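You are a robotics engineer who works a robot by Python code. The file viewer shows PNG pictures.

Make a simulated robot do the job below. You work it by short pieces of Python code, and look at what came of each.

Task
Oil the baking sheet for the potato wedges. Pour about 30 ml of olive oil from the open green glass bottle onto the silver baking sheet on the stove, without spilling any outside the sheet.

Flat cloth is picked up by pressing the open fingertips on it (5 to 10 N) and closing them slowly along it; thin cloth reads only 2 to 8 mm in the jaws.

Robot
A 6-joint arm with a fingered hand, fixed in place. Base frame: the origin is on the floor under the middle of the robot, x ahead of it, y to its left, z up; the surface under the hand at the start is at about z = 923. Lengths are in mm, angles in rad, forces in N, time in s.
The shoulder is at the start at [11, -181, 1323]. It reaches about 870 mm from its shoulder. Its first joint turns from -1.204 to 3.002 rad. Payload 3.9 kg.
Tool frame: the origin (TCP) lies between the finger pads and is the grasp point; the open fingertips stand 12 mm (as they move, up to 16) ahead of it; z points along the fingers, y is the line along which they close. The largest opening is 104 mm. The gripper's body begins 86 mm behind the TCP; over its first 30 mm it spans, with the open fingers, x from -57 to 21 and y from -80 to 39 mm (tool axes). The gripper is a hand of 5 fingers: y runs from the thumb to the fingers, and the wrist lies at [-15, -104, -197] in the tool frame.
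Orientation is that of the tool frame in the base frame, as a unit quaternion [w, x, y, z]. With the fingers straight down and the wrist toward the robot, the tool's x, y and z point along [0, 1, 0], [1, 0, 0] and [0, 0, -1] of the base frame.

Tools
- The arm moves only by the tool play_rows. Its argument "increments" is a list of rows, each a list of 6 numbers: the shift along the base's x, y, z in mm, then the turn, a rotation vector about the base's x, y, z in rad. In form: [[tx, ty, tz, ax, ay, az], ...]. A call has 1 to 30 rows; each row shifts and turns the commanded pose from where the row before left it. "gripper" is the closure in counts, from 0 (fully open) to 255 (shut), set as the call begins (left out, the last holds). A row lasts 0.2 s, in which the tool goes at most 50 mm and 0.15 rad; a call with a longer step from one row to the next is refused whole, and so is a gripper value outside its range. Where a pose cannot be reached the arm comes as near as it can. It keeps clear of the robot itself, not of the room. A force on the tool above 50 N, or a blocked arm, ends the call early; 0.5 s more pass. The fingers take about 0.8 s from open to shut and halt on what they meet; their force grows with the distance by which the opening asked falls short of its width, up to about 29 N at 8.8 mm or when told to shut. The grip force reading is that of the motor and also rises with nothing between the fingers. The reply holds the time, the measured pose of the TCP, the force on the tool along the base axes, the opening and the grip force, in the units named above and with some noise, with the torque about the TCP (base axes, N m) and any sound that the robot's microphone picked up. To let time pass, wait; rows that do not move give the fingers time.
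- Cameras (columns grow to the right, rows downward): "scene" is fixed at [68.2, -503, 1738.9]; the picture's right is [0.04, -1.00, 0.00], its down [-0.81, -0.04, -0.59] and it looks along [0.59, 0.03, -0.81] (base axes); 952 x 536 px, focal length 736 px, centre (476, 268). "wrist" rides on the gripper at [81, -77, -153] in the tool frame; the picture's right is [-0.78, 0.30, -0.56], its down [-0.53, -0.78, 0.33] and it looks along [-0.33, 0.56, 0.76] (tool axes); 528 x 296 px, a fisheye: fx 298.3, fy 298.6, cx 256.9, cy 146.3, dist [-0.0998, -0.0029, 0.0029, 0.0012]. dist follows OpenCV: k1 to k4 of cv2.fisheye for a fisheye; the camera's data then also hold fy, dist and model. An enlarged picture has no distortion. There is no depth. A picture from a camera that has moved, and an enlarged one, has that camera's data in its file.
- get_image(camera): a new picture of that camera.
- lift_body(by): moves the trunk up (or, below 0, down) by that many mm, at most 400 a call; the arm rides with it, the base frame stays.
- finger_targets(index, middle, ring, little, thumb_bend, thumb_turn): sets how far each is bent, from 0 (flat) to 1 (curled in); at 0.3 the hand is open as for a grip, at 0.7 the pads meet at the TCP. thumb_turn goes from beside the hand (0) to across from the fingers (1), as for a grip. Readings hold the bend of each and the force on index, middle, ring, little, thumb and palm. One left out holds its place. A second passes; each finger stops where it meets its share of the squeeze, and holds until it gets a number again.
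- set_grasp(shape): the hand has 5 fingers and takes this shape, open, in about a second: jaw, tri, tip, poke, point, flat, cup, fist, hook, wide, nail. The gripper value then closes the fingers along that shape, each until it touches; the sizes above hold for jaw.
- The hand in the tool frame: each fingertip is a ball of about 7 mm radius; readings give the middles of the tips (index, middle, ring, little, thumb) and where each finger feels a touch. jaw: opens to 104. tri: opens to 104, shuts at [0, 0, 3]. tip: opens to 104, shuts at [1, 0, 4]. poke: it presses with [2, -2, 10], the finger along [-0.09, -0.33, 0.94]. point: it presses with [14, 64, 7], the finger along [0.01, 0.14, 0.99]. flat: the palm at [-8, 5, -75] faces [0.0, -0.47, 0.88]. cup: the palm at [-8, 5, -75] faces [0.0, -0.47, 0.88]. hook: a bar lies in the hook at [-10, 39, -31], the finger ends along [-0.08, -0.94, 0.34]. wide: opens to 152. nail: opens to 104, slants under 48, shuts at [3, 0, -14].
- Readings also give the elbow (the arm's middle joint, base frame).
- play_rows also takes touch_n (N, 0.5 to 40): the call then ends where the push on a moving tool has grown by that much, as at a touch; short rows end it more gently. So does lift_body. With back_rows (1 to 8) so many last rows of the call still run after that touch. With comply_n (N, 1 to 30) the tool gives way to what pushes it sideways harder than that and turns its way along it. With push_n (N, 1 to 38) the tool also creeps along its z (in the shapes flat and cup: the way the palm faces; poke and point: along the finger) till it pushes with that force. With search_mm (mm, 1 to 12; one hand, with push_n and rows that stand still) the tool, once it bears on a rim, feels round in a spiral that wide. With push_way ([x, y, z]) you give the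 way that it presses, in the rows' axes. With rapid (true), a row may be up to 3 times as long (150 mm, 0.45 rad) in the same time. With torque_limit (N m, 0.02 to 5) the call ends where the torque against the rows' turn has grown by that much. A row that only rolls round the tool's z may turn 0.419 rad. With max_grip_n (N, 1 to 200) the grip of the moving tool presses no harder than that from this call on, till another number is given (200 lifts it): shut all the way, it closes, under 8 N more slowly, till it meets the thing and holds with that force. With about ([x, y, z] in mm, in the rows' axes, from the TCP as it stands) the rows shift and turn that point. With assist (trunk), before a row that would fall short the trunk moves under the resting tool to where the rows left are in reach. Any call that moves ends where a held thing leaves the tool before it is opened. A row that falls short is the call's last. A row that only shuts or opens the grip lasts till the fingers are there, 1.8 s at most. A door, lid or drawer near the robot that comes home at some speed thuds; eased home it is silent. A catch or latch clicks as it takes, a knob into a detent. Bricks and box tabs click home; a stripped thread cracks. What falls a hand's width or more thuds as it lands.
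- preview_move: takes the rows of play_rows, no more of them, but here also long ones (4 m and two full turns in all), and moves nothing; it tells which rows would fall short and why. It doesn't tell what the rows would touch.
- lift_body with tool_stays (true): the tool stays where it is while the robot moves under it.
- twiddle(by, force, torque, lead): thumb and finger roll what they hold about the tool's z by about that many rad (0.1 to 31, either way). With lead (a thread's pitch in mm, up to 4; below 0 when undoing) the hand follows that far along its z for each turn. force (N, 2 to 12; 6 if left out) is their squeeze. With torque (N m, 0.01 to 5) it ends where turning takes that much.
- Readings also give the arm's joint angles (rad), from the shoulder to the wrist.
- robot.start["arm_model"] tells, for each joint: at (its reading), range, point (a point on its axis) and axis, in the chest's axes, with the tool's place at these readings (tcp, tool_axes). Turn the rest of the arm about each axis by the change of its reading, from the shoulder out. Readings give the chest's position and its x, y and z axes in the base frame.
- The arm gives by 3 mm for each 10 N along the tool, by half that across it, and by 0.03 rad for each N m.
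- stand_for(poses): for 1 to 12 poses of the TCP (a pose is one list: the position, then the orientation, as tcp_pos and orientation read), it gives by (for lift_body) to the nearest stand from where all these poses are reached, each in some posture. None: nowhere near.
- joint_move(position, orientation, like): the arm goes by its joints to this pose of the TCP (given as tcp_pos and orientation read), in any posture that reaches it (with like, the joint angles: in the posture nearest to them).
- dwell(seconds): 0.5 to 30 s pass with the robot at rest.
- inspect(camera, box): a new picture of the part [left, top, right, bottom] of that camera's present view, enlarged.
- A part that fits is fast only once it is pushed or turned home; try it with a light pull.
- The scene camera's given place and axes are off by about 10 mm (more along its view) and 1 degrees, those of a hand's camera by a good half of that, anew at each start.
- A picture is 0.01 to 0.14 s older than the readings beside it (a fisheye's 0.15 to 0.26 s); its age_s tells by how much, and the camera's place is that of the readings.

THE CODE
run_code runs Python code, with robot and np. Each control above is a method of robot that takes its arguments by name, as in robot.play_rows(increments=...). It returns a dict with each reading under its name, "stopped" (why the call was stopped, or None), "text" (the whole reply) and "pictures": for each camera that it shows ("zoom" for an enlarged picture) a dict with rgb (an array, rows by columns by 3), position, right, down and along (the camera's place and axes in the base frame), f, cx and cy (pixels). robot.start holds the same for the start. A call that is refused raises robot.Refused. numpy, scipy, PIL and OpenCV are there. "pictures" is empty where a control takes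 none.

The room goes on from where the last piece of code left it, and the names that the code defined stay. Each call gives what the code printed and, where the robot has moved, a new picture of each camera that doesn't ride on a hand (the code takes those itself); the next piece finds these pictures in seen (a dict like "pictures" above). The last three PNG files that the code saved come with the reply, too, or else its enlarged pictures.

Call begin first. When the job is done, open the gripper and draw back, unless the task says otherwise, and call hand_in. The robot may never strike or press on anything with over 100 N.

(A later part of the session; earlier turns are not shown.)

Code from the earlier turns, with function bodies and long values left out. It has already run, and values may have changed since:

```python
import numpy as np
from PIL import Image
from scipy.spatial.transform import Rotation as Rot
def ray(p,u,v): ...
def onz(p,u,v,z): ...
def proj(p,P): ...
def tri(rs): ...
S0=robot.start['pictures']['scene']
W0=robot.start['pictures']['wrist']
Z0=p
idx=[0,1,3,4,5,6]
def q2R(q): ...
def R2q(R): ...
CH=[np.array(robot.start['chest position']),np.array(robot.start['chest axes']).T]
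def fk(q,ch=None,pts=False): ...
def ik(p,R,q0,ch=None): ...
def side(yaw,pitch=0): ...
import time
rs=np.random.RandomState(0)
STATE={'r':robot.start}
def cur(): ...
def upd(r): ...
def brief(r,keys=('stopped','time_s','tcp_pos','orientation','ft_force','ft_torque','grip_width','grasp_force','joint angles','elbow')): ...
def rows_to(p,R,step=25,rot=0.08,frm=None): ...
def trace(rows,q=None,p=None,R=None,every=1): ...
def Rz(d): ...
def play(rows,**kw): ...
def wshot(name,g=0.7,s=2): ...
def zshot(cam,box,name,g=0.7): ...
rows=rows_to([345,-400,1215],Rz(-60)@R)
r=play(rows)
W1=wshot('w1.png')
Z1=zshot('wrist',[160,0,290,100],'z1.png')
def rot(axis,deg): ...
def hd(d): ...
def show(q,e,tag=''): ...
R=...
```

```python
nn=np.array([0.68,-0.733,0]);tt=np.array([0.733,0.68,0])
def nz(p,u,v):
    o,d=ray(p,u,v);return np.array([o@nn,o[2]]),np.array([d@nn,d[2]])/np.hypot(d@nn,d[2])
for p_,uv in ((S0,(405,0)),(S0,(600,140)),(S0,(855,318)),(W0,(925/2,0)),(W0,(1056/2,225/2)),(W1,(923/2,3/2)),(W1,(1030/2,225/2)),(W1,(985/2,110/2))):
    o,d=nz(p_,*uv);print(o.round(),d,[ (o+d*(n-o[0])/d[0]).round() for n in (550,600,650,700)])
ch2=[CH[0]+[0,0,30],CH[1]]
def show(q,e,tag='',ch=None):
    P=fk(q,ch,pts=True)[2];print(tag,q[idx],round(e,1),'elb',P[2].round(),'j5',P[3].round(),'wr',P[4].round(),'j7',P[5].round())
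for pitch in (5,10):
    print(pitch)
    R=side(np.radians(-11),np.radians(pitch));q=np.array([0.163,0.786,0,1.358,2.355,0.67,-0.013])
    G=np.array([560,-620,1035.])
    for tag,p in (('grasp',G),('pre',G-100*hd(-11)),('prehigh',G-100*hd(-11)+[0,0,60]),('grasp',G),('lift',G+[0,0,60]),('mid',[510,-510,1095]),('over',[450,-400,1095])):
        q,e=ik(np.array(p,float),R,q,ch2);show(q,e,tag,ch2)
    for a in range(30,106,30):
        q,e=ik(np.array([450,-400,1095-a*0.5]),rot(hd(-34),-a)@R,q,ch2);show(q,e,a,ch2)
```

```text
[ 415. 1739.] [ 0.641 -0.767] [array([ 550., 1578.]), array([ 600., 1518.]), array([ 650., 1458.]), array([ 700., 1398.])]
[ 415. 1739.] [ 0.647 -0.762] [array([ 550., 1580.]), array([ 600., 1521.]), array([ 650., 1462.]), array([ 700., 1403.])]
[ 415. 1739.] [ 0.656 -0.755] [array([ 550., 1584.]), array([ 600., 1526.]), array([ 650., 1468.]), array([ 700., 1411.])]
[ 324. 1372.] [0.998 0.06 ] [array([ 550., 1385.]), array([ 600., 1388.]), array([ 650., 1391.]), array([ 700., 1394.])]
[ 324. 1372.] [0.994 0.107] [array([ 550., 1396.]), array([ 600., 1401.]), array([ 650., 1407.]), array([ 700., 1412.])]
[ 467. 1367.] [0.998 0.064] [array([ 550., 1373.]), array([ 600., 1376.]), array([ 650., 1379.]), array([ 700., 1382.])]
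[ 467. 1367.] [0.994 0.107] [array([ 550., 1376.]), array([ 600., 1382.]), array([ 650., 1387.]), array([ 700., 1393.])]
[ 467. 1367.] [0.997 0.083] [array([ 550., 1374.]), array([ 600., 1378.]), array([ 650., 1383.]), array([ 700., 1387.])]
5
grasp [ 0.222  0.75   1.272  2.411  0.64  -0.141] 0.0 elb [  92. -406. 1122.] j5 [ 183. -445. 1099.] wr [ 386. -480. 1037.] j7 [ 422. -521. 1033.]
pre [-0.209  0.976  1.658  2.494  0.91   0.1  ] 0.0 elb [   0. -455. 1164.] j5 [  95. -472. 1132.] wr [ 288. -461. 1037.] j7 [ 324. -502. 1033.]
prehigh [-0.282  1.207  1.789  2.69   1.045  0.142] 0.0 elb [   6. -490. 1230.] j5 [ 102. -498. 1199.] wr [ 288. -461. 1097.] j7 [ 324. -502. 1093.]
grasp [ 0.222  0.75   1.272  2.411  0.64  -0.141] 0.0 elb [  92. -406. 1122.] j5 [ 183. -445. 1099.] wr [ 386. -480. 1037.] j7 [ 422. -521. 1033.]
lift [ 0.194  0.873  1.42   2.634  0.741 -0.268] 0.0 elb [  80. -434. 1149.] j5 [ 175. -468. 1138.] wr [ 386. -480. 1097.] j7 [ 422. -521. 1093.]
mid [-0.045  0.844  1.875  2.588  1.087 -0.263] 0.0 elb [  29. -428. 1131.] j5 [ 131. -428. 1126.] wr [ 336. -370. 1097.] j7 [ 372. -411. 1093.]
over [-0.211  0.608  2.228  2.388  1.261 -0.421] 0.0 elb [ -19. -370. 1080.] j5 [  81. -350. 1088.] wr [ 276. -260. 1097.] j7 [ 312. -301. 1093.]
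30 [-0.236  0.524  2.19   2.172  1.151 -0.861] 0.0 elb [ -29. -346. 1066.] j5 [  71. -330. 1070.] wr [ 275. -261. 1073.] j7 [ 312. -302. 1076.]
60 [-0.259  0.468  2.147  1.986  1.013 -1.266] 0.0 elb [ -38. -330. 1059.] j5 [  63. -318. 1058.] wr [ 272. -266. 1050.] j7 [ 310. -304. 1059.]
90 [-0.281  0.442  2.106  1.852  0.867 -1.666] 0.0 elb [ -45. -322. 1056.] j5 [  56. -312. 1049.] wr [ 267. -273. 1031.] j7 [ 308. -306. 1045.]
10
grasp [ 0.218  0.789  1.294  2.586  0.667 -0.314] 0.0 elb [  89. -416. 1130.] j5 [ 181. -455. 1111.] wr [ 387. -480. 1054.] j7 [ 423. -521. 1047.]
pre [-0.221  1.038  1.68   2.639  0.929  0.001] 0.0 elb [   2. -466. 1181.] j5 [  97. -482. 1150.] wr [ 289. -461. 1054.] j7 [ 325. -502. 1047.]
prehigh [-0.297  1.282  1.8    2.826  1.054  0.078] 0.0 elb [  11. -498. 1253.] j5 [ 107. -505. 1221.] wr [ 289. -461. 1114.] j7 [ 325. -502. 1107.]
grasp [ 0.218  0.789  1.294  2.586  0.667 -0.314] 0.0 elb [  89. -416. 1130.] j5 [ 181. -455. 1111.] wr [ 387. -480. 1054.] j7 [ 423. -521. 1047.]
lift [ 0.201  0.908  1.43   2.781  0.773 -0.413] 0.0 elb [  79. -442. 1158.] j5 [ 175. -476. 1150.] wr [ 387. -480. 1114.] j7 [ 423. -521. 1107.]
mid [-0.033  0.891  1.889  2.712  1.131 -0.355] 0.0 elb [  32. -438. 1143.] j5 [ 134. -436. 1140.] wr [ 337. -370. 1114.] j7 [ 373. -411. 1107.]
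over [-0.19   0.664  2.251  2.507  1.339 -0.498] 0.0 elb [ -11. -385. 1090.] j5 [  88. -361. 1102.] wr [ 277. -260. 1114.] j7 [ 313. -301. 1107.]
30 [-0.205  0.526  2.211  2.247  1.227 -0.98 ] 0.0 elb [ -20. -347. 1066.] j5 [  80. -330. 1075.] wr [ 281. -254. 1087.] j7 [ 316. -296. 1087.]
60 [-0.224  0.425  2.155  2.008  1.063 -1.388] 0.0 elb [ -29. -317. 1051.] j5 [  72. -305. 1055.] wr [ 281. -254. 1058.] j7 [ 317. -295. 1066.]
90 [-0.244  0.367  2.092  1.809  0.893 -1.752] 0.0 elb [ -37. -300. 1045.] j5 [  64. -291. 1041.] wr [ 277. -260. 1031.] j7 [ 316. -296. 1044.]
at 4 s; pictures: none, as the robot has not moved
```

```python
HP=np.array([[0,0,12],[6,70,5],[-50,70,-15],[0,-70,5],[81,-77,-153],[100,-90,-153],[-57,39,-90],[21,39,-90],[-15,-104,-197]],float)
def chk(qa,qb,n=8,ch=None):
    for s in np.linspace(0,1,n+1):
        q=qa+(qb-qa)*s
        p,R,P=fk(q,ch,pts=True);H=p+HP@R.T
        print(round(s,2),q[idx],'tcp',p.round(),'zdir',R[:,2].round(2),'nmax',(H@nn).max().round(),'z',H[:,2].min().round(),H[:,2].max().round(),'elb',P[2].round(),'wr',P[4].round())
qa=cur()[2]
Rg=side(np.radians(-11),np.radians(8))
qB,e=ik(np.array([430,-540,1130.]),Rg,np.array([-0.297,1.282,0,1.8,2.826,1.054,0.078]));show(qB,e)
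chk(qa,qB,12)
print()
q1=np.array([0.1,1.5,0,2.0,-1.6,0.5,-1.4]);q2=np.array([0.0,1.3,0,1.9,2.6,0.5,0.0])
chk(qa,q1,4);chk(q1,q2,8);chk(q2,qB,4)
```

```text
[-0.46   1.54   2.108  2.862  1.43   0.298] 15.0 elb [  32. -512. 1299.] j5 [ 121. -487. 1256.] wr [ 262. -395. 1122.] j7 [ 298. -436. 1120.]
0.0 [ 0.058  2.169  2.11  -1.686  1.335 -1.471] tcp [ 345. -391. 1217.] zdir [ 0. -0. -1.] nmax 591.0 z 1205.0 1414.0 elb [  30. -454. 1510.] wr [ 279. -307. 1414.]
0.08 [ 0.015  2.117  2.11  -1.307  1.343 -1.324] tcp [ 305. -308. 1194.] zdir [-0.1   0.4  -0.91] nmax 507.0 z 1160.0 1416.0 elb [  38. -464. 1494.] wr [ 284. -300. 1416.]
0.17 [-0.028  2.064  2.11  -0.928  1.351 -1.176] tcp [ 276. -230. 1210.] zdir [-0.13  0.73 -0.67] nmax 474.0 z 1155.0 1420.0 elb [  45. -472. 1478.] wr [ 293. -303. 1421.]
0.25 [-0.072  2.012  2.109 -0.549  1.359 -1.029] tcp [ 263. -170. 1257.] zdir [-0.07  0.93 -0.36] nmax 486.0 z 1194.0 1421.0 elb [  51. -480. 1461.] wr [ 307. -315. 1421.]
0.33 [-0.115  1.959  2.109 -0.17   1.367 -0.881] tcp [ 272. -139. 1320.] zdir [ 0.06  1.   -0.05] nmax 490.0 z 1266.0 1414.0 elb [  55. -487. 1443.] wr [ 323. -335. 1415.]
0.42 [-0.158  1.907  2.109  0.209  1.374 -0.734] tcp [ 300. -141. 1385.] zdir [0.24 0.95 0.2 ] nmax 494.0 z 1296.0 1412.0 elb [  57. -493. 1425.] wr [ 338. -361. 1397.]
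0.5 [-0.201  1.855  2.109  0.588  1.382 -0.586] tcp [ 343. -175. 1435.] zdir [0.44 0.82 0.37] nmax 521.0 z 1279.0 1482.0 elb [  58. -498. 1407.] wr [ 349. -388. 1368.]
0.58 [-0.244  1.802  2.109  0.967  1.39  -0.439] tcp [ 393. -234. 1459.] zdir [0.62 0.65 0.44] nmax 541.0 z 1272.0 1526.0 elb [  58. -503. 1388.] wr [ 354. -411. 1328.]
0.67 [-0.288  1.75   2.109  1.346  1.398 -0.292] tcp [ 439. -310. 1449.] zdir [0.77 0.47 0.43] nmax 558.0 z 1273.0 1518.0 elb [  56. -506. 1370.] wr [ 349. -427. 1281.]
0.75 [-0.331  1.697  2.108  1.725  1.406 -0.144] tcp [ 473. -389. 1403.] zdir [0.88 0.29 0.37] nmax 646.0 z 1233.0 1470.0 elb [  52. -509. 1352.] wr [ 336. -434. 1233.]
0.83 [-0.374  1.645  2.108  2.104  1.414  0.003] tcp [ 486. -461. 1327.] zdir [0.96 0.11 0.26] nmax 722.0 z 1188.0 1386.0 elb [  47. -511. 1334.] wr [ 315. -429. 1187.]
0.92 [-0.417  1.592  2.108  2.483  1.422  0.151] tcp [ 473. -513. 1229.] zdir [ 0.99 -0.06  0.11] nmax 747.0 z 1149.0 1266.0 elb [  40. -512. 1316.] wr [ 289. -416. 1149.]
1.0 [-0.46   1.54   2.108  2.862  1.43   0.298] tcp [ 434. -538. 1124.] zdir [ 0.97 -0.21 -0.09] nmax 734.0 z 1076.0 1234.0 elb [  32. -512. 1299.] wr [ 262. -395. 1122.]

0.0 [ 0.058  2.169  2.11  -1.686  1.335 -1.471] tcp [ 345. -391. 1217.] zdir [ 0. -0. -1.] nmax 591.0 z 1205.0 1414.0 elb [  30. -454. 1510.] wr [ 279. -307. 1414.]
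0.25 [ 0.069  2.002  2.083 -1.664  1.126 -1.453] tcp [ 387. -343. 1202.] zdir [ 0.16  0.29 -0.94] nmax 584.0 z 1188.0 1399.0 elb [  31. -481. 1462.] wr [ 284. -324. 1399.]
0.5 [ 0.079  1.835  2.055 -1.643  0.917 -1.435] tcp [ 426. -296. 1208.] zdir [ 0.29  0.56 -0.78] nmax 574.0 z 1173.0 1408.0 elb [  33. -500. 1410.] wr [ 290. -338. 1381.]
0.75 [ 0.089  1.667  2.027 -1.622  0.709 -1.418] tcp [ 458. -259. 1234.] zdir [ 0.39  0.76 -0.52] nmax 568.0 z 1180.0 1422.0 elb [  37. -510. 1356.] wr [ 296. -349. 1360.]
1.0 [ 0.1  1.5  2.  -1.6  0.5 -1.4] tcp [ 482. -238. 1273.] zdir [ 0.46  0.86 -0.21] nmax 572.0 z 1206.0 1427.0 elb [  42. -511. 1301.] wr [ 302. -356. 1336.]
0.0 [ 0.1  1.5  2.  -1.6  0.5 -1.4] tcp [ 482. -238. 1273.] zdir [ 0.46  0.86 -0.21] nmax 572.0 z 1206.0 1427.0 elb [  42. -511. 1301.] wr [ 302. -356. 1336.]
0.12 [ 0.088  1.475  1.988 -1.075  0.5   -1.225] tcp [ 471. -222. 1326.] zdir [0.47 0.85 0.21] nmax 564.0 z 1239.0 1422.0 elb [  43. -510. 1293.] wr [ 305. -369. 1358.]
0.25 [ 0.075  1.45   1.975 -0.55   0.5   -1.05 ] tcp [ 475. -239. 1379.] zdir [0.59 0.63 0.5 ] nmax 614.0 z 1299.0 1442.0 elb [  43. -509. 1284.] wr [ 315. -395. 1371.]
0.38 [ 0.062  1.425  1.962 -0.025  0.5   -0.875] tcp [ 491. -282. 1414.] zdir [0.77 0.32 0.56] nmax 625.0 z 1309.0 1452.0 elb [  43. -508. 1276.] wr [ 329. -428. 1367.]
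0.5 [ 0.05  1.4   1.95  0.5   0.5  -0.7 ] tcp [ 514. -336. 1419.] zdir [0.91 0.09 0.39] nmax 656.0 z 1258.0 1466.0 elb [  43. -507. 1267.] wr [ 343. -460. 1344.]
0.62 [ 0.038  1.375  1.938  1.025  0.5   -0.525] tcp [ 536. -388. 1397.] zdir [0.99 0.05 0.14] nmax 694.0 z 1243.0 1479.0 elb [  42. -505. 1259.] wr [ 353. -481. 1307.]
0.75 [ 0.025  1.35   1.925  1.55   0.5   -0.35 ] tcp [ 553. -426. 1354.] zdir [ 0.99  0.16 -0.05] nmax 717.0 z 1261.0 1429.0 elb [  42. -504. 1250.] wr [ 357. -485. 1262.]
0.88 [ 0.012  1.325  1.912  2.075  0.5   -0.175] tcp [ 562. -446. 1300.] zdir [ 0.94  0.34 -0.08] nmax 778.0 z 1221.0 1361.0 elb [  41. -502. 1242.] wr [ 355. -473. 1221.]
1.0 [0.  1.3 1.9 2.6 0.5 0. ] tcp [ 564. -447. 1245.] zdir [0.9  0.44 0.04] nmax 785.0 z 1192.0 1308.0 elb [  40. -500. 1233.] wr [ 346. -447. 1192.]
0.0 [0.  1.3 1.9 2.6 0.5 0. ] tcp [ 564. -447. 1245.] zdir [0.9  0.44 0.04] nmax 785.0 z 1192.0 1308.0 elb [  40. -500. 1233.] wr [ 346. -447. 1192.]
0.25 [-0.115  1.36   1.952  2.666  0.732  0.075] tcp [ 544. -473. 1212.] zdir [0.96 0.29 0.03] nmax 781.0 z 1160.0 1290.0 elb [  32. -504. 1250.] wr [ 328. -435. 1173.]
0.5 [-0.23   1.42   2.004  2.731  0.965  0.149] tcp [ 516. -498. 1180.] zdir [0.99 0.13 0.  ] nmax 776.0 z 1126.0 1270.0 elb [  28. -508. 1267.] wr [ 307. -422. 1155.]
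0.75 [-0.345  1.48   2.056  2.797  1.197  0.224] tcp [ 479. -520. 1149.] zdir [ 1.   -0.04 -0.04] nmax 760.0 z 1098.0 1251.0 elb [  28. -510. 1283.] wr [ 285. -409. 1138.]
1.0 [-0.46   1.54   2.108  2.862  1.43   0.298] tcp [ 434. -538. 1124.] zdir [ 0.97 -0.21 -0.09] nmax 734.0 z 1076.0 1234.0 elb [  32. -512. 1299.] wr [ 262. -395. 1122.]
at 4 s; pictures: none, as the robot has not moved
```

```python
qB,e=ik(np.array([450,-410,1150.]),Rg,np.array([-0.2,0.8,0,2.25,2.6,1.3,-0.4]));show(qB,e)
chk(qa,qB,12)
print()
qm=(qa+qB)/2;qm[3]=2.25;qm[5]=1.15
chk(qa,qm,6);chk(qm,qB,6)
```

```text
[-0.088  0.946  2.372  2.738  1.559 -0.451] 0.0 elb [  22. -449. 1126.] j5 [ 113. -409. 1147.] wr [ 276. -270. 1163.] j7 [ 313. -311. 1156.]
0.0 [ 0.058  2.169  2.11  -1.686  1.335 -1.471] tcp [ 345. -391. 1217.] zdir [ 0. -0. -1.] nmax 591.0 z 1205.0 1414.0 elb [  30. -454. 1510.] wr [ 279. -307. 1414.]
0.08 [ 0.046  2.067  2.132 -1.317  1.354 -1.386] tcp [ 300. -299. 1193.] zdir [-0.13  0.42 -0.9 ] nmax 499.0 z 1158.0 1415.0 elb [  33. -472. 1481.] wr [ 277. -300. 1416.]
0.17 [ 0.034  1.965  2.154 -0.949  1.372 -1.301] tcp [ 260. -214. 1215.] zdir [-0.22  0.76 -0.62] nmax 445.0 z 1157.0 1419.0 elb [  36. -486. 1450.] wr [ 279. -303. 1420.]
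0.25 [ 0.021  1.863  2.176 -0.58   1.391 -1.216] tcp [ 232. -154. 1275.] zdir [-0.24  0.94 -0.22] nmax 447.0 z 1206.0 1420.0 elb [  38. -498. 1418.] wr [ 285. -314. 1421.]
0.33 [ 0.009  1.761  2.197 -0.211  1.41  -1.131] tcp [ 221. -130. 1355.] zdir [-0.19  0.96  0.2 ] nmax 448.0 z 1292.0 1417.0 elb [  40. -506. 1385.] wr [ 295. -333. 1414.]
0.42 [-0.003  1.659  2.219  0.157  1.428 -1.046] tcp [ 230. -147. 1435.] zdir [-0.07  0.83  0.56] nmax 467.0 z 1348.0 1480.0 elb [  40. -510. 1351.] wr [ 306. -354. 1396.]
0.5 [-0.015  1.557  2.241  0.526  1.447 -0.961] tcp [ 256. -199. 1496.] zdir [0.11 0.58 0.81] nmax 487.0 z 1337.0 1515.0 elb [  40. -512. 1317.] wr [ 316. -372. 1367.]
0.58 [-0.027  1.456  2.263  0.894  1.466 -0.876] tcp [ 296. -273. 1522.] zdir [0.32 0.28 0.91] nmax 499.0 z 1328.0 1540.0 elb [  39. -509. 1283.] wr [ 323. -381. 1328.]
0.67 [-0.039  1.354  2.285  1.263  1.484 -0.791] tcp [ 342. -352. 1505.] zdir [ 0.52 -0.    0.85] nmax 539.0 z 1284.0 1545.0 elb [  37. -504. 1249.] wr [ 326. -379. 1284.]
0.75 [-0.052  1.252  2.307  1.632  1.503 -0.706] tcp [ 388. -417. 1447.] zdir [ 0.71 -0.21  0.67] nmax 594.0 z 1240.0 1499.0 elb [  34. -495. 1217.] wr [ 322. -365. 1240.]
0.83 [-0.064  1.15   2.329  2.     1.522 -0.621] tcp [ 425. -454. 1357.] zdir [ 0.85 -0.32  0.41] nmax 644.0 z 1203.0 1406.0 elb [  31. -483. 1185.] wr [ 312. -339. 1202.]
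0.92 [-0.076  1.048  2.351  2.369  1.54  -0.536] tcp [ 447. -452. 1252.] zdir [ 0.94 -0.31  0.12] nmax 667.0 z 1176.0 1292.0 elb [  27. -467. 1155.] wr [ 296. -306. 1176.]
1.0 [-0.088  0.946  2.372  2.738  1.559 -0.451] tcp [ 450. -410. 1150.] zdir [ 0.97 -0.19 -0.14] nmax 652.0 z 1103.0 1270.0 elb [  22. -449. 1126.] wr [ 276. -270. 1163.]

0.0 [ 0.058  2.169  2.11  -1.686  1.335 -1.471] tcp [ 345. -391. 1217.] zdir [ 0. -0. -1.] nmax 591.0 z 1205.0 1414.0 elb [  30. -454. 1510.] wr [ 279. -307. 1414.]
0.17 [ 0.046  2.067  2.133 -1.317  1.304 -1.386] tcp [ 308. -293. 1194.] zdir [-0.1   0.44 -0.89] nmax 500.0 z 1159.0 1415.0 elb [  33. -472. 1481.] wr [ 277. -300. 1415.]
0.33 [ 0.034  1.965  2.157 -0.949  1.273 -1.301] tcp [ 278. -204. 1218.] zdir [-0.15  0.79 -0.6 ] nmax 447.0 z 1159.0 1419.0 elb [  36. -486. 1450.] wr [ 278. -302. 1419.]
0.5 [ 0.021  1.863  2.18  -0.58   1.242 -1.216] tcp [ 261. -142. 1278.] zdir [-0.13  0.97 -0.2 ] nmax 457.0 z 1209.0 1420.0 elb [  38. -498. 1418.] wr [ 285. -313. 1421.]
0.67 [ 0.009  1.761  2.203 -0.211  1.212 -1.131] tcp [ 262. -118. 1356.] zdir [-0.03  0.98  0.21] nmax 468.0 z 1292.0 1420.0 elb [  40. -506. 1385.] wr [ 294. -332. 1414.]
0.83 [-0.003  1.659  2.227  0.157  1.181 -1.046] tcp [ 280. -132. 1430.] zdir [0.14 0.83 0.54] nmax 472.0 z 1345.0 1476.0 elb [  40. -510. 1351.] wr [ 305. -352. 1396.]
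1.0 [-0.015  1.557  2.25   0.526  1.15  -0.961] tcp [ 314. -177. 1481.] zdir [0.35 0.6  0.72] nmax 484.0 z 1320.0 1497.0 elb [  40. -512. 1317.] wr [ 315. -369. 1367.]
0.0 [-0.015  1.557  2.25   0.526  1.15  -0.961] tcp [ 314. -177. 1481.] zdir [0.35 0.6  0.72] nmax 484.0 z 1320.0 1497.0 elb [  40. -512. 1317.] wr [ 315. -369. 1367.]
0.17 [-0.027  1.456  2.27   0.894  1.218 -0.876] tcp [ 341. -246. 1507.] zdir [0.5  0.34 0.8 ] nmax 497.0 z 1306.0 1541.0 elb [  39. -509. 1283.] wr [ 322. -379. 1328.]
0.33 [-0.039  1.354  2.291  1.263  1.286 -0.791] tcp [ 375. -324. 1495.] zdir [0.65 0.09 0.76] nmax 541.0 z 1284.0 1541.0 elb [  37. -504. 1249.] wr [ 325. -378. 1284.]
0.5 [-0.052  1.252  2.311  1.632  1.354 -0.706] tcp [ 410. -392. 1443.] zdir [ 0.78 -0.11  0.61] nmax 589.0 z 1241.0 1501.0 elb [  34. -495. 1217.] wr [ 321. -364. 1240.]
0.67 [-0.064  1.15   2.332  2.     1.423 -0.621] tcp [ 439. -435. 1359.] zdir [ 0.89 -0.24  0.39] nmax 646.0 z 1203.0 1411.0 elb [  31. -483. 1185.] wr [ 311. -338. 1203.]
0.83 [-0.076  1.048  2.352  2.369  1.491 -0.536] tcp [ 454. -443. 1255.] zdir [ 0.96 -0.26  0.13] nmax 667.0 z 1176.0 1292.0 elb [  27. -467. 1155.] wr [ 296. -305. 1176.]
1.0 [-0.088  0.946  2.372  2.738  1.559 -0.451] tcp [ 450. -410. 1150.] zdir [ 0.97 -0.19 -0.14] nmax 652.0 z 1103.0 1270.0 elb [  22. -449. 1126.] wr [ 276. -270. 1163.]
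at 4 s; pictures: none, as the robot has not moved
```

```python
for s in np.linspace(0,1,7)[1:]:
    q=qa+(qB-qa)*s
    p,R=fk(q)
    r=upd(robot.joint_move(position=[float(x) for x in p],orientation=R2q(R),like=[float(x) for x in q]))
    print(q,np.array(r['joint angles']),r['tcp_pos'],r['stopped'],r['time_s'],r['chest position'])
    if r['stopped'] or np.abs(np.array(r['joint angles'])-q).max()>0.35: break
W2=wshot('w2.png')
```

```text
[ 0.034  1.965  0.     2.154 -0.949  1.372 -1.301] [ 0.021  2.     0.     2.166 -0.927  1.34  -1.302] [259.9, -212.4, 1215.3] None 6.0 [-30.2, -4.5, 1320.7]
[ 0.009  1.761  0.     2.197 -0.211  1.41  -1.131] [-0.002  1.794  0.     2.211 -0.192  1.391 -1.152] [221.8, -130.1, 1354.4] None 7.9 [-30.2, -4.6, 1320.7]
Traceback (most recent call last):
  File "code12", line 5, in <module>
    r=upd(robot.joint_move(position=[float(x) for x in p],orientation=R2q(R),like=[float(x) for x in q]))
          ~~~~~~~~~~~~~~~~^^^^^^^^^^^^^^^^^^^^^^^^^^^^^^^^^^^^^^^^^^^^^^^^^^^^^^^^^^^^^^^^^^^^^^^^^^^^^^
Refused: it found no way there; nothing moved
at 8 s; pictures: scene
```

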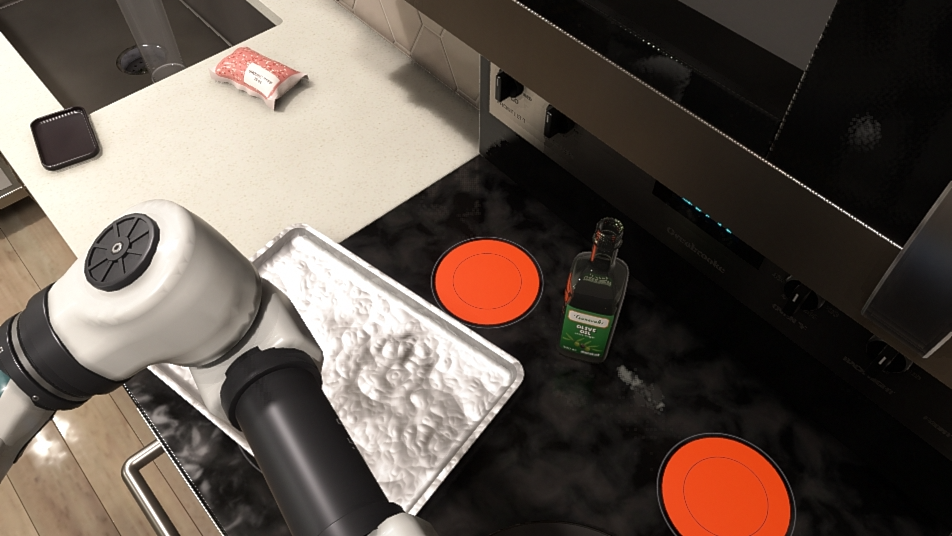

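```python
qc=cur()[2]
qm=np.array([-0.015,1.557,0,2.22,0.526,1.05,-0.961])
chk(qc,qm,3);chk(qm,qB,6)
def jm(q):
    p,R=fk(q)
    try:
        r=upd(robot.joint_move(position=[float(x) for x in p],orientation=R2q(R),like=[float(x) for x in q]))
    except robot.Refused as e:
        print('refused',e);return False
    print(q,np.array(r['joint angles']),r['tcp_pos'],r['stopped'],r['time_s'],r['chest position'])
    return not(r['stopped'] or np.abs(np.array(r['joint angles'])-q).max()>0.35)
ok=jm((qc+qm)/2) and jm(qm)
```

```text
0.0 [-0.002  1.794  2.211 -0.192  1.391 -1.152] tcp [ 220. -126. 1355.] zdir [-0.19  0.96  0.19] nmax 444.0 z 1292.0 1417.0 elb [  40. -504. 1395.] wr [ 294. -328. 1416.]
0.33 [-0.006  1.715  2.214  0.047  1.277 -1.088] tcp [ 256. -127. 1408.] zdir [0.01 0.9  0.44] nmax 464.0 z 1329.0 1461.0 elb [  40. -509. 1369.] wr [ 303. -346. 1405.]
0.67 [-0.011  1.636  2.217  0.287  1.164 -1.025] tcp [ 299. -148. 1450.] zdir [0.23 0.76 0.61] nmax 480.0 z 1337.0 1487.0 elb [  40. -511. 1343.] wr [ 311. -363. 1389.]
1.0 [-0.015  1.557  2.22   0.526  1.05  -0.961] tcp [ 345. -184. 1474.] zdir [0.44 0.57 0.69] nmax 493.0 z 1313.0 1489.0 elb [  40. -512. 1317.] wr [ 319. -378. 1367.]
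0.0 [-0.015  1.557  2.22   0.526  1.05  -0.961] tcp [ 345. -184. 1474.] zdir [0.44 0.57 0.69] nmax 493.0 z 1313.0 1489.0 elb [  40. -512. 1317.] wr [ 319. -378. 1367.]
0.17 [-0.027  1.455  2.245  0.895  1.135 -0.876] tcp [ 364. -248. 1498.] zdir [0.57 0.33 0.75] nmax 504.0 z 1298.0 1538.0 elb [  39. -510. 1283.] wr [ 326. -387. 1327.]
0.33 [-0.039  1.353  2.271  1.263  1.22  -0.791] tcp [ 391. -322. 1488.] zdir [0.69 0.1  0.72] nmax 551.0 z 1283.0 1536.0 elb [  37. -504. 1249.] wr [ 327. -384. 1282.]
0.5 [-0.052  1.251  2.296  1.632  1.304 -0.706] tcp [ 420. -390. 1439.] zdir [ 0.81 -0.09  0.58] nmax 593.0 z 1239.0 1498.0 elb [  34. -495. 1216.] wr [ 323. -368. 1238.]
0.67 [-0.064  1.15   2.322  2.     1.389 -0.621] tcp [ 444. -434. 1357.] zdir [ 0.9  -0.22  0.38] nmax 649.0 z 1202.0 1410.0 elb [  31. -483. 1185.] wr [ 313. -341. 1201.]
0.83 [-0.076  1.048  2.347  2.369  1.474 -0.536] tcp [ 456. -442. 1254.] zdir [ 0.96 -0.25  0.12] nmax 669.0 z 1175.0 1291.0 elb [  27. -468. 1154.] wr [ 296. -307. 1175.]
1.0 [-0.088  0.946  2.372  2.738  1.559 -0.451] tcp [ 450. -410. 1150.] zdir [ 0.97 -0.19 -0.14] nmax 653.0 z 1102.0 1270.0 elb [  22. -450. 1126.] wr [ 276. -270. 1162.]
[-0.009  1.675  0.     2.216  0.167  1.22  -1.056] [-0.014  1.693  0.     2.234  0.183  1.203 -1.073] [276.0, -134.7, 1431.4] None 9.2 [-30.2, -4.7, 1320.7]
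[-0.015  1.557  0.     2.22   0.526  1.05  -0.961] [-0.017  1.571  0.     2.238  0.539  1.037 -0.977] [344.3, -183.4, 1475.0] None 10.4 [-29.9, -4.8, 1320.7]
at 10 s; pictures: scene
```

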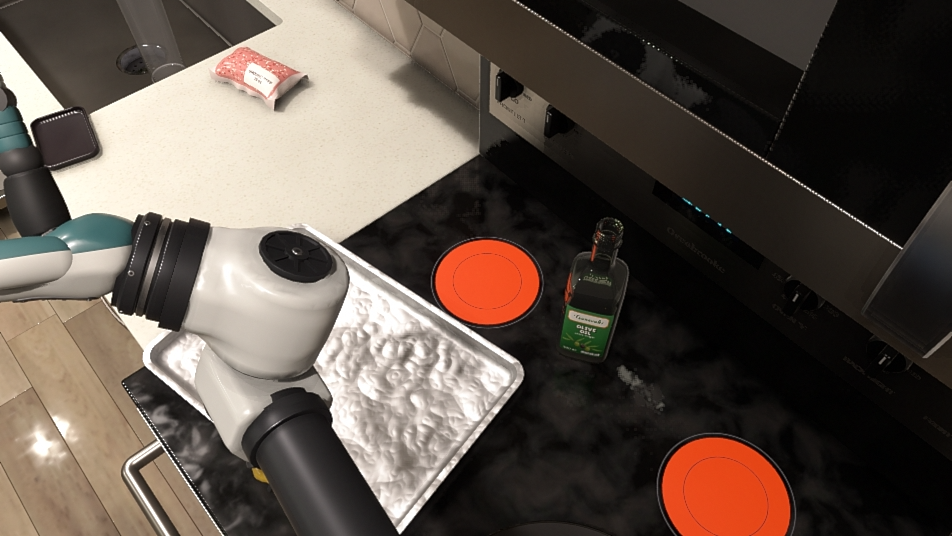

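```python
for s in np.linspace(0,1,7)[1:]:
    if not jm(qm+(qB-qm)*s): break
brief(STATE['r'])
W2=wshot('w2.png')
```

```text
[-0.027  1.455  0.     2.245  0.895  1.135 -0.876] [-0.045  1.492  0.     2.265  0.929  1.152 -0.918] [364.0, -248.3, 1500.0] None 11.6 [-30.1, -4.7, 1320.7]
[-0.039  1.353  0.     2.271  1.263  1.22  -0.791] [-0.199  1.653  0.     2.292  1.401  1.524 -0.869] [389.9, -322.4, 1488.0] None 13.1 [-28.5, -5.9, 1321.1]
[-0.052  1.251  0.     2.296  1.632  1.304 -0.706] [-0.576  1.958  0.     1.901 -1.11  -2.016  2.971] [421.5, -390.7, 1438.7] None 21.1 [-28.0, -5.7, 1321.2]
{'stopped': None, 'time_s': 21.1, 'tcp_pos': [421.5, -390.7, 1438.7], 'orientation': [0.588, 0.373, 0.259, 0.669], 'ft_force': [0.0, -0.6, -0.1], 'ft_torque': [0.0, 0.06, 0.01], 'grip_width': 103.7, 'grasp_force': 0.0, 'joint angles': [-0.576, 1.958, 0.0, 1.901, -1.11, -2.016, 2.971], 'elbow': [103.4, -484.2, 1414.7]}
at 21 s; pictures: scene, w2.png
```

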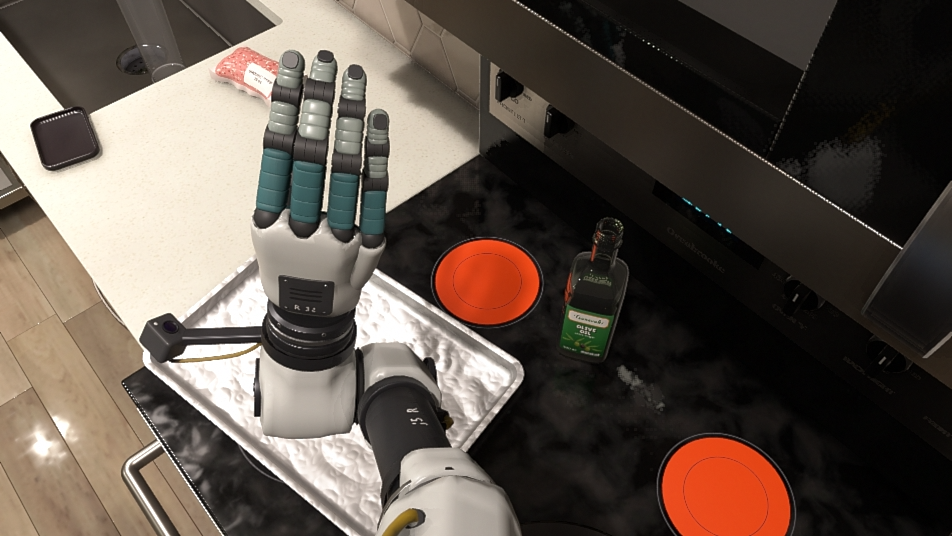

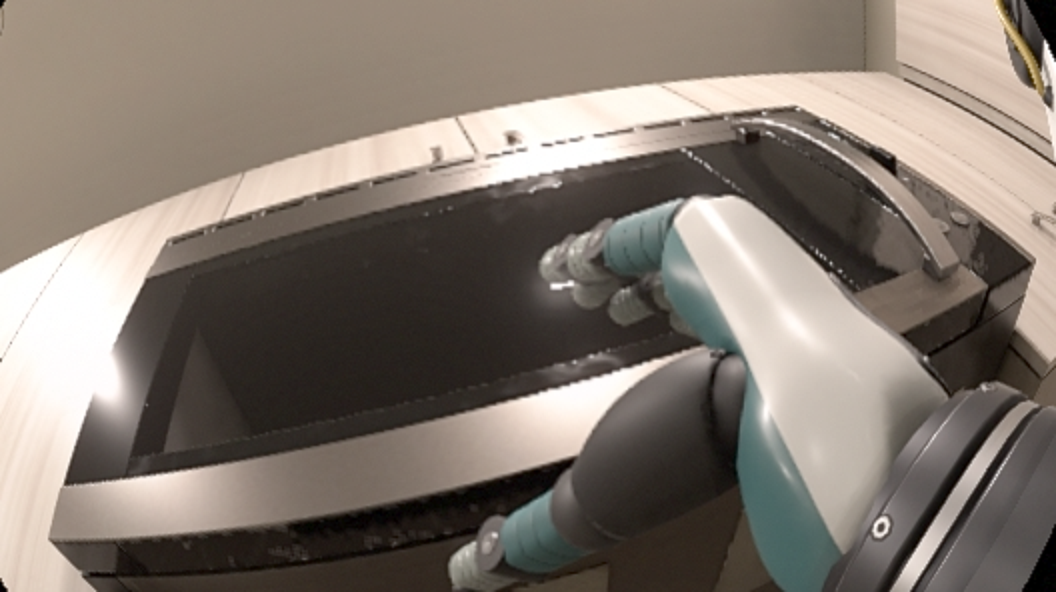

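```python
OFF=np.array([0.5,-4.6,-0.8])
_fk0=fk
def fk(q,ch=None,pts=False):
    o=_fk0(q,ch,True)
    return (o[0]+OFF,o[1],o[2]+OFF) if pts else (o[0]+OFF,o[1])
p,R,q=cur();pp,RR=fk(q);print(p-pp,Rot.from_matrix(R@RR.T).as_rotvec())
def smin(q):
    p,R=fk(q);J=[]
    for i in idx:
        d=np.zeros(7);d[i]=1e-4;p2,R2=fk(q+d)
        J.append(np.r_[p2-p,200*Rot.from_matrix(R2@R.T).as_rotvec()]/1e-4)
    return np.linalg.svd(np.array(J))[1][-1]
def chk(qa,qb,n=8,ch=None):
    for s in np.linspace(0,1,n+1):
        q=qa+(qb-qa)*s
        p,R,P=fk(q,ch,pts=True);H=p+HP@R.T
        hi=H[H[:,2]>1330]
        print(round(s,2),q[idx],'tcp',p.round(),'nmax',(H@nn).max().round(),'nhi',(hi@nn).max().round() if len(hi) else None,'z',H[:,2].min().round(),H[:,2].max().round(),'wr',P[4].round(),'smin',round(smin(q)))
qB,e=ik(np.array([450,-410,1150.]),side(np.radians(-11),np.radians(5)),qB);show(qB,e)
chk(q,qB,12)
print();chk(qm,qB,12)
```

```text
[-2.565 -0.009 -1.466] [ 0.002 -0.001 -0.001]
 [-0.112  0.888  2.385  2.646  1.527 -0.443] 0.0 elb [  18. -444. 1110.] j5 [ 110. -405. 1132.] wr [ 276. -270. 1152.] j7 [ 312. -311. 1148.]
0.0 [-0.576  1.958  1.901 -1.11  -2.016  2.971] tcp [ 424. -391. 1440.] nmax 597.0 nhi 597.0 z 1240.0 1499.0 wr [ 328. -370. 1239.] smin 40
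0.08 [-0.537  1.869  1.941 -0.797 -1.721  2.686] tcp [ 482. -465. 1385.] nmax 680.0 nhi 680.0 z 1251.0 1454.0 wr [ 329. -373. 1251.] smin 39
0.17 [-0.499  1.78   1.982 -0.484 -1.426  2.402] tcp [ 508. -511. 1293.] nmax 749.0 nhi 749.0 z 1227.0 1363.0 wr [ 330. -382. 1258.] smin 40
0.25 [-0.46   1.691  2.022 -0.171 -1.13   2.117] tcp [ 511. -507. 1194.] nmax 772.0 nhi None z 1142.0 1287.0 wr [ 329. -394. 1259.] smin 38
0.33 [-0.421  1.601  2.062  0.142 -0.835  1.833] tcp [ 501. -455. 1120.] nmax 748.0 nhi None z 1087.0 1253.0 wr [ 328. -407. 1253.] smin 29
0.42 [-0.383  1.512  2.103  0.455 -0.54   1.548] tcp [ 489. -377. 1093.] nmax 694.0 nhi None z 1071.0 1245.0 wr [ 325. -416. 1240.] smin 12
0.5 [-0.344  1.423  2.143  0.768 -0.245  1.264] tcp [ 480. -302. 1114.] nmax 635.0 nhi None z 1090.0 1262.0 wr [ 321. -419. 1220.] smin 4
0.58 [-0.305  1.334  2.183  1.081  0.051  0.979] tcp [ 475. -258. 1171.] nmax 607.0 nhi None z 1135.0 1272.0 wr [ 316. -413. 1198.] smin 8
0.67 [-0.267  1.245  2.224  1.394  0.346  0.695] tcp [ 475. -258. 1236.] nmax 602.0 nhi None z 1177.0 1285.0 wr [ 311. -397. 1177.] smin 12
0.75 [-0.228  1.156  2.264  1.707  0.641  0.41 ] tcp [ 477. -297. 1279.] nmax 629.0 nhi None z 1159.0 1327.0 wr [ 304. -373. 1159.] smin 36
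0.83 [-0.19   1.067  2.305  2.02   0.936  0.126] tcp [ 477. -355. 1280.] nmax 662.0 nhi None z 1148.0 1315.0 wr [ 297. -341. 1147.] smin 51
0.92 [-0.151  0.978  2.345  2.333  1.231 -0.159] tcp [ 470. -402. 1232.] nmax 669.0 nhi None z 1145.0 1269.0 wr [ 287. -306. 1145.] smin 56
1.0 [-0.112  0.888  2.385  2.646  1.527 -0.443] tcp [ 450. -410. 1150.] nmax 652.0 nhi None z 1101.0 1263.0 wr [ 276. -270. 1152.] smin 53

0.0 [-0.015  1.557  2.22   0.526  1.05  -0.961] tcp [ 348. -189. 1474.] nmax 500.0 nhi 500.0 z 1313.0 1489.0 wr [ 322. -384. 1366.] smin 21
0.08 [-0.023  1.501  2.234  0.703  1.09  -0.918] tcp [ 356. -219. 1488.] nmax 506.0 nhi 506.0 z 1302.0 1516.0 wr [ 325. -389. 1346.] smin 15
0.17 [-0.031  1.446  2.248  0.879  1.129 -0.875] tcp [ 366. -252. 1495.] nmax 509.0 nhi 500.0 z 1294.0 1534.0 wr [ 328. -392. 1324.] smin 9
0.25 [-0.039  1.39   2.261  1.056  1.169 -0.832] tcp [ 378. -288. 1493.] nmax 528.0 nhi 528.0 z 1290.0 1539.0 wr [ 329. -391. 1301.] smin 1
0.33 [-0.047  1.334  2.275  1.233  1.209 -0.788] tcp [ 391. -324. 1483.] nmax 553.0 nhi 553.0 z 1278.0 1530.0 wr [ 329. -388. 1278.] smin 8
0.42 [-0.056  1.278  2.289  1.409  1.249 -0.745] tcp [ 405. -359. 1463.] nmax 575.0 nhi 575.0 z 1255.0 1518.0 wr [ 327. -381. 1254.] smin 17
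0.5 [-0.064  1.223  2.303  1.586  1.288 -0.702] tcp [ 419. -389. 1434.] nmax 593.0 nhi 593.0 z 1233.0 1493.0 wr [ 324. -371. 1232.] smin 26
0.58 [-0.072  1.167  2.316  1.763  1.328 -0.659] tcp [ 432. -414. 1397.] nmax 618.0 nhi 618.0 z 1212.0 1455.0 wr [ 319. -358. 1212.] smin 34
0.67 [-0.08   1.111  2.33   1.94   1.368 -0.616] tcp [ 442. -432. 1353.] nmax 647.0 nhi 647.0 z 1194.0 1407.0 wr [ 313. -343. 1193.] smin 41
0.75 [-0.088  1.056  2.344  2.116  1.407 -0.573] tcp [ 450. -441. 1304.] nmax 664.0 nhi 652.0 z 1178.0 1349.0 wr [ 305. -326. 1178.] smin 46
0.83 [-0.096  1.     2.358  2.293  1.447 -0.529] tcp [ 454. -440. 1252.] nmax 667.0 nhi None z 1166.0 1286.0 wr [ 296. -308. 1166.] smin 50
0.92 [-0.104  0.944  2.371  2.47   1.487 -0.486] tcp [ 454. -430. 1200.] nmax 665.0 nhi None z 1149.0 1274.0 wr [ 286. -289. 1157.] smin 52
1.0 [-0.112  0.888  2.385  2.646  1.527 -0.443] tcp [ 450. -410. 1150.] nmax 652.0 nhi None z 1101.0 1263.0 wr [ 276. -270. 1152.] smin 53
at 21 s; pictures: none, as the robot has not moved
```

```python
def cost(qa,qb,n=8):
    c=0
    for s in np.linspace(0,1,n+1):
        q=qa+(qb-qa)*s
        p,R,P=fk(q,None,pts=True);H=p+HP@R.T;N=H@nn
        lim=np.interp(H[:,2],[1280,1340],[690,610])
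        c=max(c,(N-lim).max(),1130-H[:,2].min() if s<0.95 else 0,260-H[:,0].min()-40)
    return c
qn=cur()[2]
def Q(*a): return np.array([a[0],a[1],0,a[2],a[3],a[4],a[5]],float)
w3=Q(-0.19,1.067,2.305,2.02,0.936,0.126)
best=[];t=time.time()
while time.time()-t<25:
    w1=Q(rs.uniform(-.6,-.1),rs.uniform(1.4,1.9),rs.uniform(2.0,2.4),rs.uniform(-1.5,-.3),rs.uniform(-1.6,-.7),rs.uniform(1.5,2.5))
    if smin(w1)<25: continue
    c1=cost(qn,w1,5)
    if c1>15: continue
    c2=cost(w1,w3,10)
    best.append((max(c1,c2),w1))
best.sort(key=lambda x:x[0])
print(len(best),best[:4])
w1=best[0][1];chk(qn,w1,5);chk(w1,w3,10)
```

```text
1837 [(0, array([-0.371,  1.695,  0.   ,  2.343, -0.951, -0.743,  2.076])), (0, array([-0.113,  1.895,  0.   ,  2.164, -1.304, -1.025,  1.99 ])), (0, array([-0.452,  1.896,  0.   ,  2.1  , -1.373, -0.744,  1.733])), (0, array([-0.288,  1.843,  0.   ,  2.248, -1.34 , -0.717,  2.372]))]
0.0 [-0.576  1.958  1.901 -1.11  -2.016  2.971] tcp [ 424. -391. 1440.] nmax 597.0 nhi 597.0 z 1240.0 1499.0 wr [ 328. -370. 1239.] smin 40
0.2 [-0.535  1.905  1.989 -1.078 -1.761  2.792] tcp [ 458. -379. 1413.] nmax 604.0 nhi 604.0 z 1245.0 1480.0 wr [ 313. -352. 1245.] smin 36
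0.4 [-0.494  1.853  2.078 -1.047 -1.507  2.613] tcp [ 481. -354. 1379.] nmax 605.0 nhi 605.0 z 1252.0 1449.0 wr [ 298. -335. 1252.] smin 33
0.6 [-0.453  1.8    2.166 -1.015 -1.252  2.434] tcp [ 489. -316. 1343.] nmax 591.0 nhi 591.0 z 1261.0 1416.0 wr [ 282. -318. 1260.] smin 30
0.8 [-0.412  1.748  2.255 -0.983 -0.998  2.255] tcp [ 482. -269. 1311.] nmax 557.0 nhi 557.0 z 1243.0 1390.0 wr [ 265. -302. 1270.] smin 28
1.0 [-0.371  1.695  2.343 -0.951 -0.743  2.076] tcp [ 459. -215. 1285.] nmax 501.0 nhi 501.0 z 1223.0 1373.0 wr [ 247. -286. 1281.] smin 25
0.0 [-0.371  1.695  2.343 -0.951 -0.743  2.076] tcp [ 459. -215. 1285.] nmax 501.0 nhi 501.0 z 1223.0 1373.0 wr [ 247. -286. 1281.] smin 25
0.1 [-0.353  1.633  2.339 -0.654 -0.575  1.881] tcp [ 467. -227. 1247.] nmax 530.0 nhi 498.0 z 1190.0 1343.0 wr [ 259. -298. 1289.] smin 22
0.2 [-0.335  1.57   2.335 -0.357 -0.407  1.686] tcp [ 463. -224. 1217.] nmax 535.0 nhi None z 1166.0 1314.0 wr [ 272. -314. 1291.] smin 14
0.3 [-0.317  1.507  2.332 -0.06  -0.24   1.491] tcp [ 452. -211. 1203.] nmax 524.0 nhi None z 1155.0 1299.0 wr [ 283. -331. 1287.] smin 5
0.4 [-0.299  1.444  2.328  0.237 -0.072  1.296] tcp [ 440. -194. 1208.] nmax 516.0 nhi None z 1159.0 1303.0 wr [ 292. -348. 1276.] smin 3
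0.5 [-0.28   1.381  2.324  0.534  0.096  1.101] tcp [ 433. -185. 1230.] nmax 518.0 nhi None z 1176.0 1317.0 wr [ 300. -362. 1259.] smin 9
0.6 [-0.262  1.318  2.32   0.831  0.264  0.906] tcp [ 432. -189. 1262.] nmax 528.0 nhi 461.0 z 1204.0 1334.0 wr [ 304. -371. 1237.] smin 9
0.7 [-0.244  1.256  2.316  1.129  0.432  0.711] tcp [ 438. -212. 1293.] nmax 550.0 nhi 487.0 z 1213.0 1354.0 wr [ 306. -374. 1213.] smin 2
0.8 [-0.226  1.193  2.313  1.426  0.6    0.516] tcp [ 450. -253. 1312.] nmax 578.0 nhi 576.0 z 1188.0 1370.0 wr [ 305. -370. 1188.] smin 20
0.9 [-0.208  1.13   2.309  1.723  0.768  0.321] tcp [ 464. -304. 1309.] nmax 624.0 nhi 587.0 z 1166.0 1359.0 wr [ 302. -358. 1166.] smin 37
1.0 [-0.19   1.067  2.305  2.02   0.936  0.126] tcp [ 477. -355. 1280.] nmax 662.0 nhi None z 1148.0 1315.0 wr [ 297. -341. 1147.] smin 50
at 21 s; pictures: none, as the robot has not moved
```

```python
ok=jm((qn+w1)/2) and jm(w1)
if ok: ok=jm(w3)
if ok: ok=jm(qB)
brief(STATE['r'])
W2=wshot('w2.png')
```

```text
[-0.473  1.827  0.     2.122 -1.031 -1.38   2.523] [-0.475  1.836  0.     2.117 -1.026 -1.384  2.525] [487.0, -335.8, 1362.0] None 22.8 [-28.0, -5.6, 1321.2]
[-0.371  1.695  0.     2.343 -0.951 -0.743  2.076] [-0.37   1.696  0.     2.34  -0.951 -0.744  2.079] [458.1, -215.8, 1285.0] None 24.5 [-29.1, -4.8, 1321.6]
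refused it found no way there; nothing moved
{'stopped': None, 'time_s': 24.5, 'tcp_pos': [458.1, -215.8, 1285.0], 'orientation': [0.423, 0.452, 0.708, 0.339], 'ft_force': [0.0, 1.0, 0.3], 'ft_torque': [0.02, 0.02, -0.01], 'grip_width': 103.7, 'grasp_force': 0.0, 'joint angles': [-0.37, 1.696, 0.0, 2.34, -0.951, -0.744, 2.079], 'elbow': [55.8, -509.9, 1347.3]}
at 24 s; pictures: scene, w2.png
```

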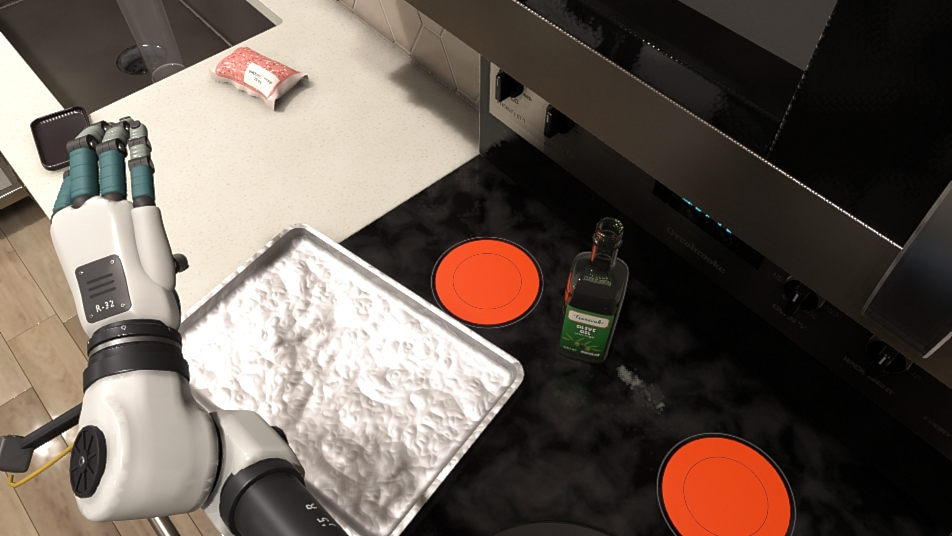

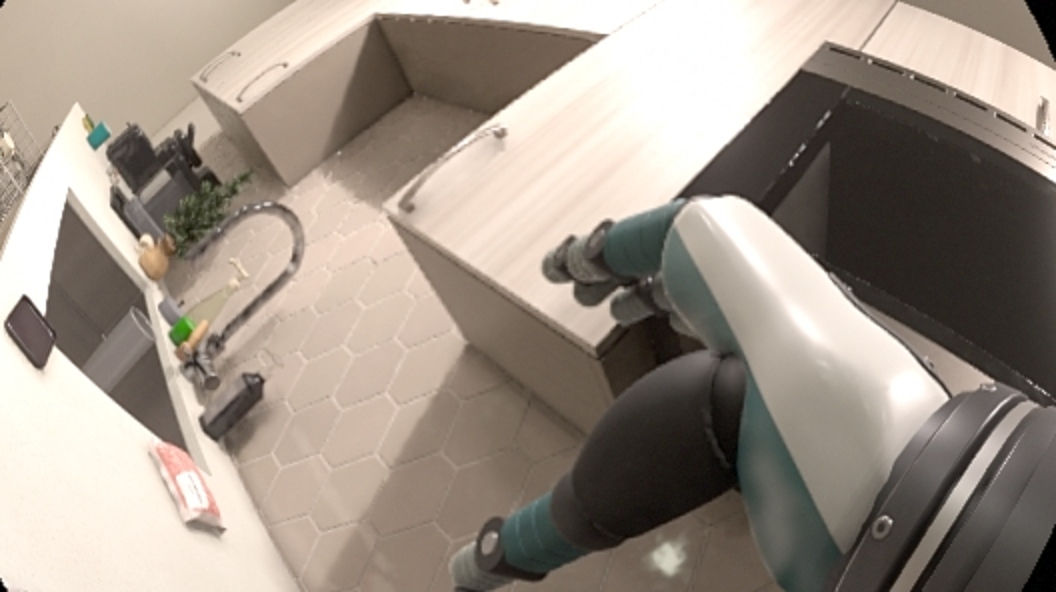

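```python
qn=cur()[2]
chk(qn,qB,12)
w4=Q(-0.16,0.98,2.35,2.35,1.15,-0.1)
print();chk(qn,w4,12)
```

```text
0.0 [-0.37   1.696  2.34  -0.951 -0.744  2.079] tcp [ 459. -215. 1286.] nmax 502.0 nhi 502.0 z 1224.0 1374.0 wr [ 247. -286. 1282.] smin 25
0.08 [-0.349  1.629  2.344 -0.651 -0.555  1.869] tcp [ 464. -222. 1247.] nmax 523.0 nhi 492.0 z 1190.0 1344.0 wr [ 258. -297. 1291.] smin 21
0.17 [-0.327  1.561  2.348 -0.351 -0.366  1.659] tcp [ 455. -212. 1219.] nmax 519.0 nhi None z 1168.0 1317.0 wr [ 268. -311. 1294.] smin 12
0.25 [-0.306  1.494  2.351 -0.052 -0.176  1.448] tcp [ 439. -192. 1212.] nmax 499.0 nhi None z 1162.0 1307.0 wr [ 279. -327. 1290.] smin 2
0.33 [-0.284  1.427  2.355  0.248  0.013  1.238] tcp [ 423. -172. 1227.] nmax 490.0 nhi None z 1174.0 1319.0 wr [ 287. -342. 1280.] smin 6
0.42 [-0.263  1.36   2.359  0.548  0.202  1.028] tcp [ 412. -164. 1260.] nmax 490.0 nhi 417.0 z 1201.0 1342.0 wr [ 294. -353. 1263.] smin 11
0.5 [-0.241  1.292  2.363  0.848  0.391  0.818] tcp [ 409. -174. 1302.] nmax 502.0 nhi 502.0 z 1238.0 1366.0 wr [ 298. -359. 1243.] smin 8
0.58 [-0.22   1.225  2.366  1.147  0.581  0.608] tcp [ 414. -207. 1339.] nmax 528.0 nhi 528.0 z 1220.0 1404.0 wr [ 300. -359. 1220.] smin 5
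0.67 [-0.198  1.158  2.37   1.447  0.77   0.398] tcp [ 425. -259. 1357.] nmax 562.0 nhi 562.0 z 1198.0 1417.0 wr [ 299. -351. 1197.] smin 22
0.75 [-0.177  1.09   2.374  1.747  0.959  0.187] tcp [ 440. -319. 1348.] nmax 615.0 nhi 615.0 z 1178.0 1395.0 wr [ 296. -337. 1178.] smin 37
0.83 [-0.155  1.023  2.378  2.047  1.148 -0.023] tcp [ 453. -374. 1306.] nmax 652.0 nhi 629.0 z 1163.0 1338.0 wr [ 291. -317. 1163.] smin 48
0.92 [-0.134  0.956  2.381  2.347  1.337 -0.233] tcp [ 458. -407. 1236.] nmax 659.0 nhi None z 1154.0 1277.0 wr [ 283. -293. 1154.] smin 53
1.0 [-0.112  0.888  2.385  2.646  1.527 -0.443] tcp [ 449. -409. 1151.] nmax 651.0 nhi None z 1102.0 1264.0 wr [ 275. -269. 1153.] smin 53

0.0 [-0.37   1.696  2.34  -0.951 -0.744  2.079] tcp [ 459. -215. 1286.] nmax 502.0 nhi 502.0 z 1224.0 1374.0 wr [ 247. -286. 1282.] smin 25
0.08 [-0.352  1.636  2.341 -0.676 -0.586  1.897] tcp [ 466. -225. 1250.] nmax 526.0 nhi 494.0 z 1193.0 1346.0 wr [ 257. -296. 1290.] smin 23
0.17 [-0.335  1.577  2.342 -0.401 -0.428  1.716] tcp [ 461. -222. 1222.] nmax 531.0 nhi None z 1170.0 1319.0 wr [ 268. -309. 1293.] smin 15
0.25 [-0.318  1.517  2.342 -0.126 -0.271  1.534] tcp [ 450. -208. 1208.] nmax 520.0 nhi None z 1159.0 1302.0 wr [ 278. -324. 1290.] smin 7
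0.33 [-0.3    1.457  2.343  0.149 -0.113  1.353] tcp [ 438. -191. 1210.] nmax 508.0 nhi None z 1160.0 1305.0 wr [ 286. -339. 1282.] smin 1
0.42 [-0.282  1.398  2.344  0.424  0.045  1.171] tcp [ 427. -178. 1228.] nmax 506.0 nhi None z 1175.0 1318.0 wr [ 293. -352. 1268.] smin 8
0.5 [-0.265  1.338  2.345  0.7    0.203  0.99 ] tcp [ 422. -175. 1257.] nmax 510.0 nhi 441.0 z 1199.0 1335.0 wr [ 298. -361. 1250.] smin 11
0.58 [-0.247  1.278  2.346  0.975  0.361  0.808] tcp [ 424. -188. 1289.] nmax 524.0 nhi 460.0 z 1229.0 1350.0 wr [ 301. -365. 1229.] smin 5
0.67 [-0.23   1.219  2.347  1.25   0.519  0.626] tcp [ 431. -217. 1316.] nmax 547.0 nhi 534.0 z 1208.0 1377.0 wr [ 301. -363. 1207.] smin 9
0.75 [-0.212  1.159  2.348  1.525  0.676  0.445] tcp [ 443. -259. 1328.] nmax 577.0 nhi 577.0 z 1186.0 1384.0 wr [ 299. -355. 1186.] smin 26
0.83 [-0.195  1.099  2.348  1.8    0.834  0.263] tcp [ 457. -307. 1319.] nmax 620.0 nhi 586.0 z 1168.0 1364.0 wr [ 296. -342. 1167.] smin 40
0.92 [-0.178  1.04   2.349  2.075  0.992  0.082] tcp [ 468. -352. 1285.] nmax 652.0 nhi None z 1153.0 1317.0 wr [ 290. -324. 1153.] smin 51
1.0 [-0.16  0.98  2.35  2.35  1.15 -0.1 ] tcp [ 474. -382. 1231.] nmax 663.0 nhi None z 1144.0 1268.0 wr [ 284. -303. 1144.] smin 57
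at 24 s; pictures: none, as the robot has not moved
```

```python
ok=jm(qB)
brief(STATE['r'])
W2=wshot('w2.png')
```

```text
[-0.112  0.888  0.     2.385  2.646  1.527 -0.443] [-1.037  2.227  0.     2.297  0.026 -1.89  -2.026] [449.4, -409.5, 1150.4] None 31.4 [-27.5, -4.7, 1321.0]
{'stopped': None, 'time_s': 31.4, 'tcp_pos': [449.4, -409.5, 1150.4], 'orientation': [0.063, 0.734, -0.071, 0.673], 'ft_force': [0.1, -0.3, 0.2], 'ft_torque': [-0.03, 0.01, -0.01], 'grip_width': 103.7, 'grasp_force': 0.0, 'joint angles': [-1.037, 2.227, 0.0, 2.297, 0.026, -1.89, -2.026], 'elbow': [201.0, -443.6, 1399.0]}
at 31 s; pictures: scene, w2.png
```

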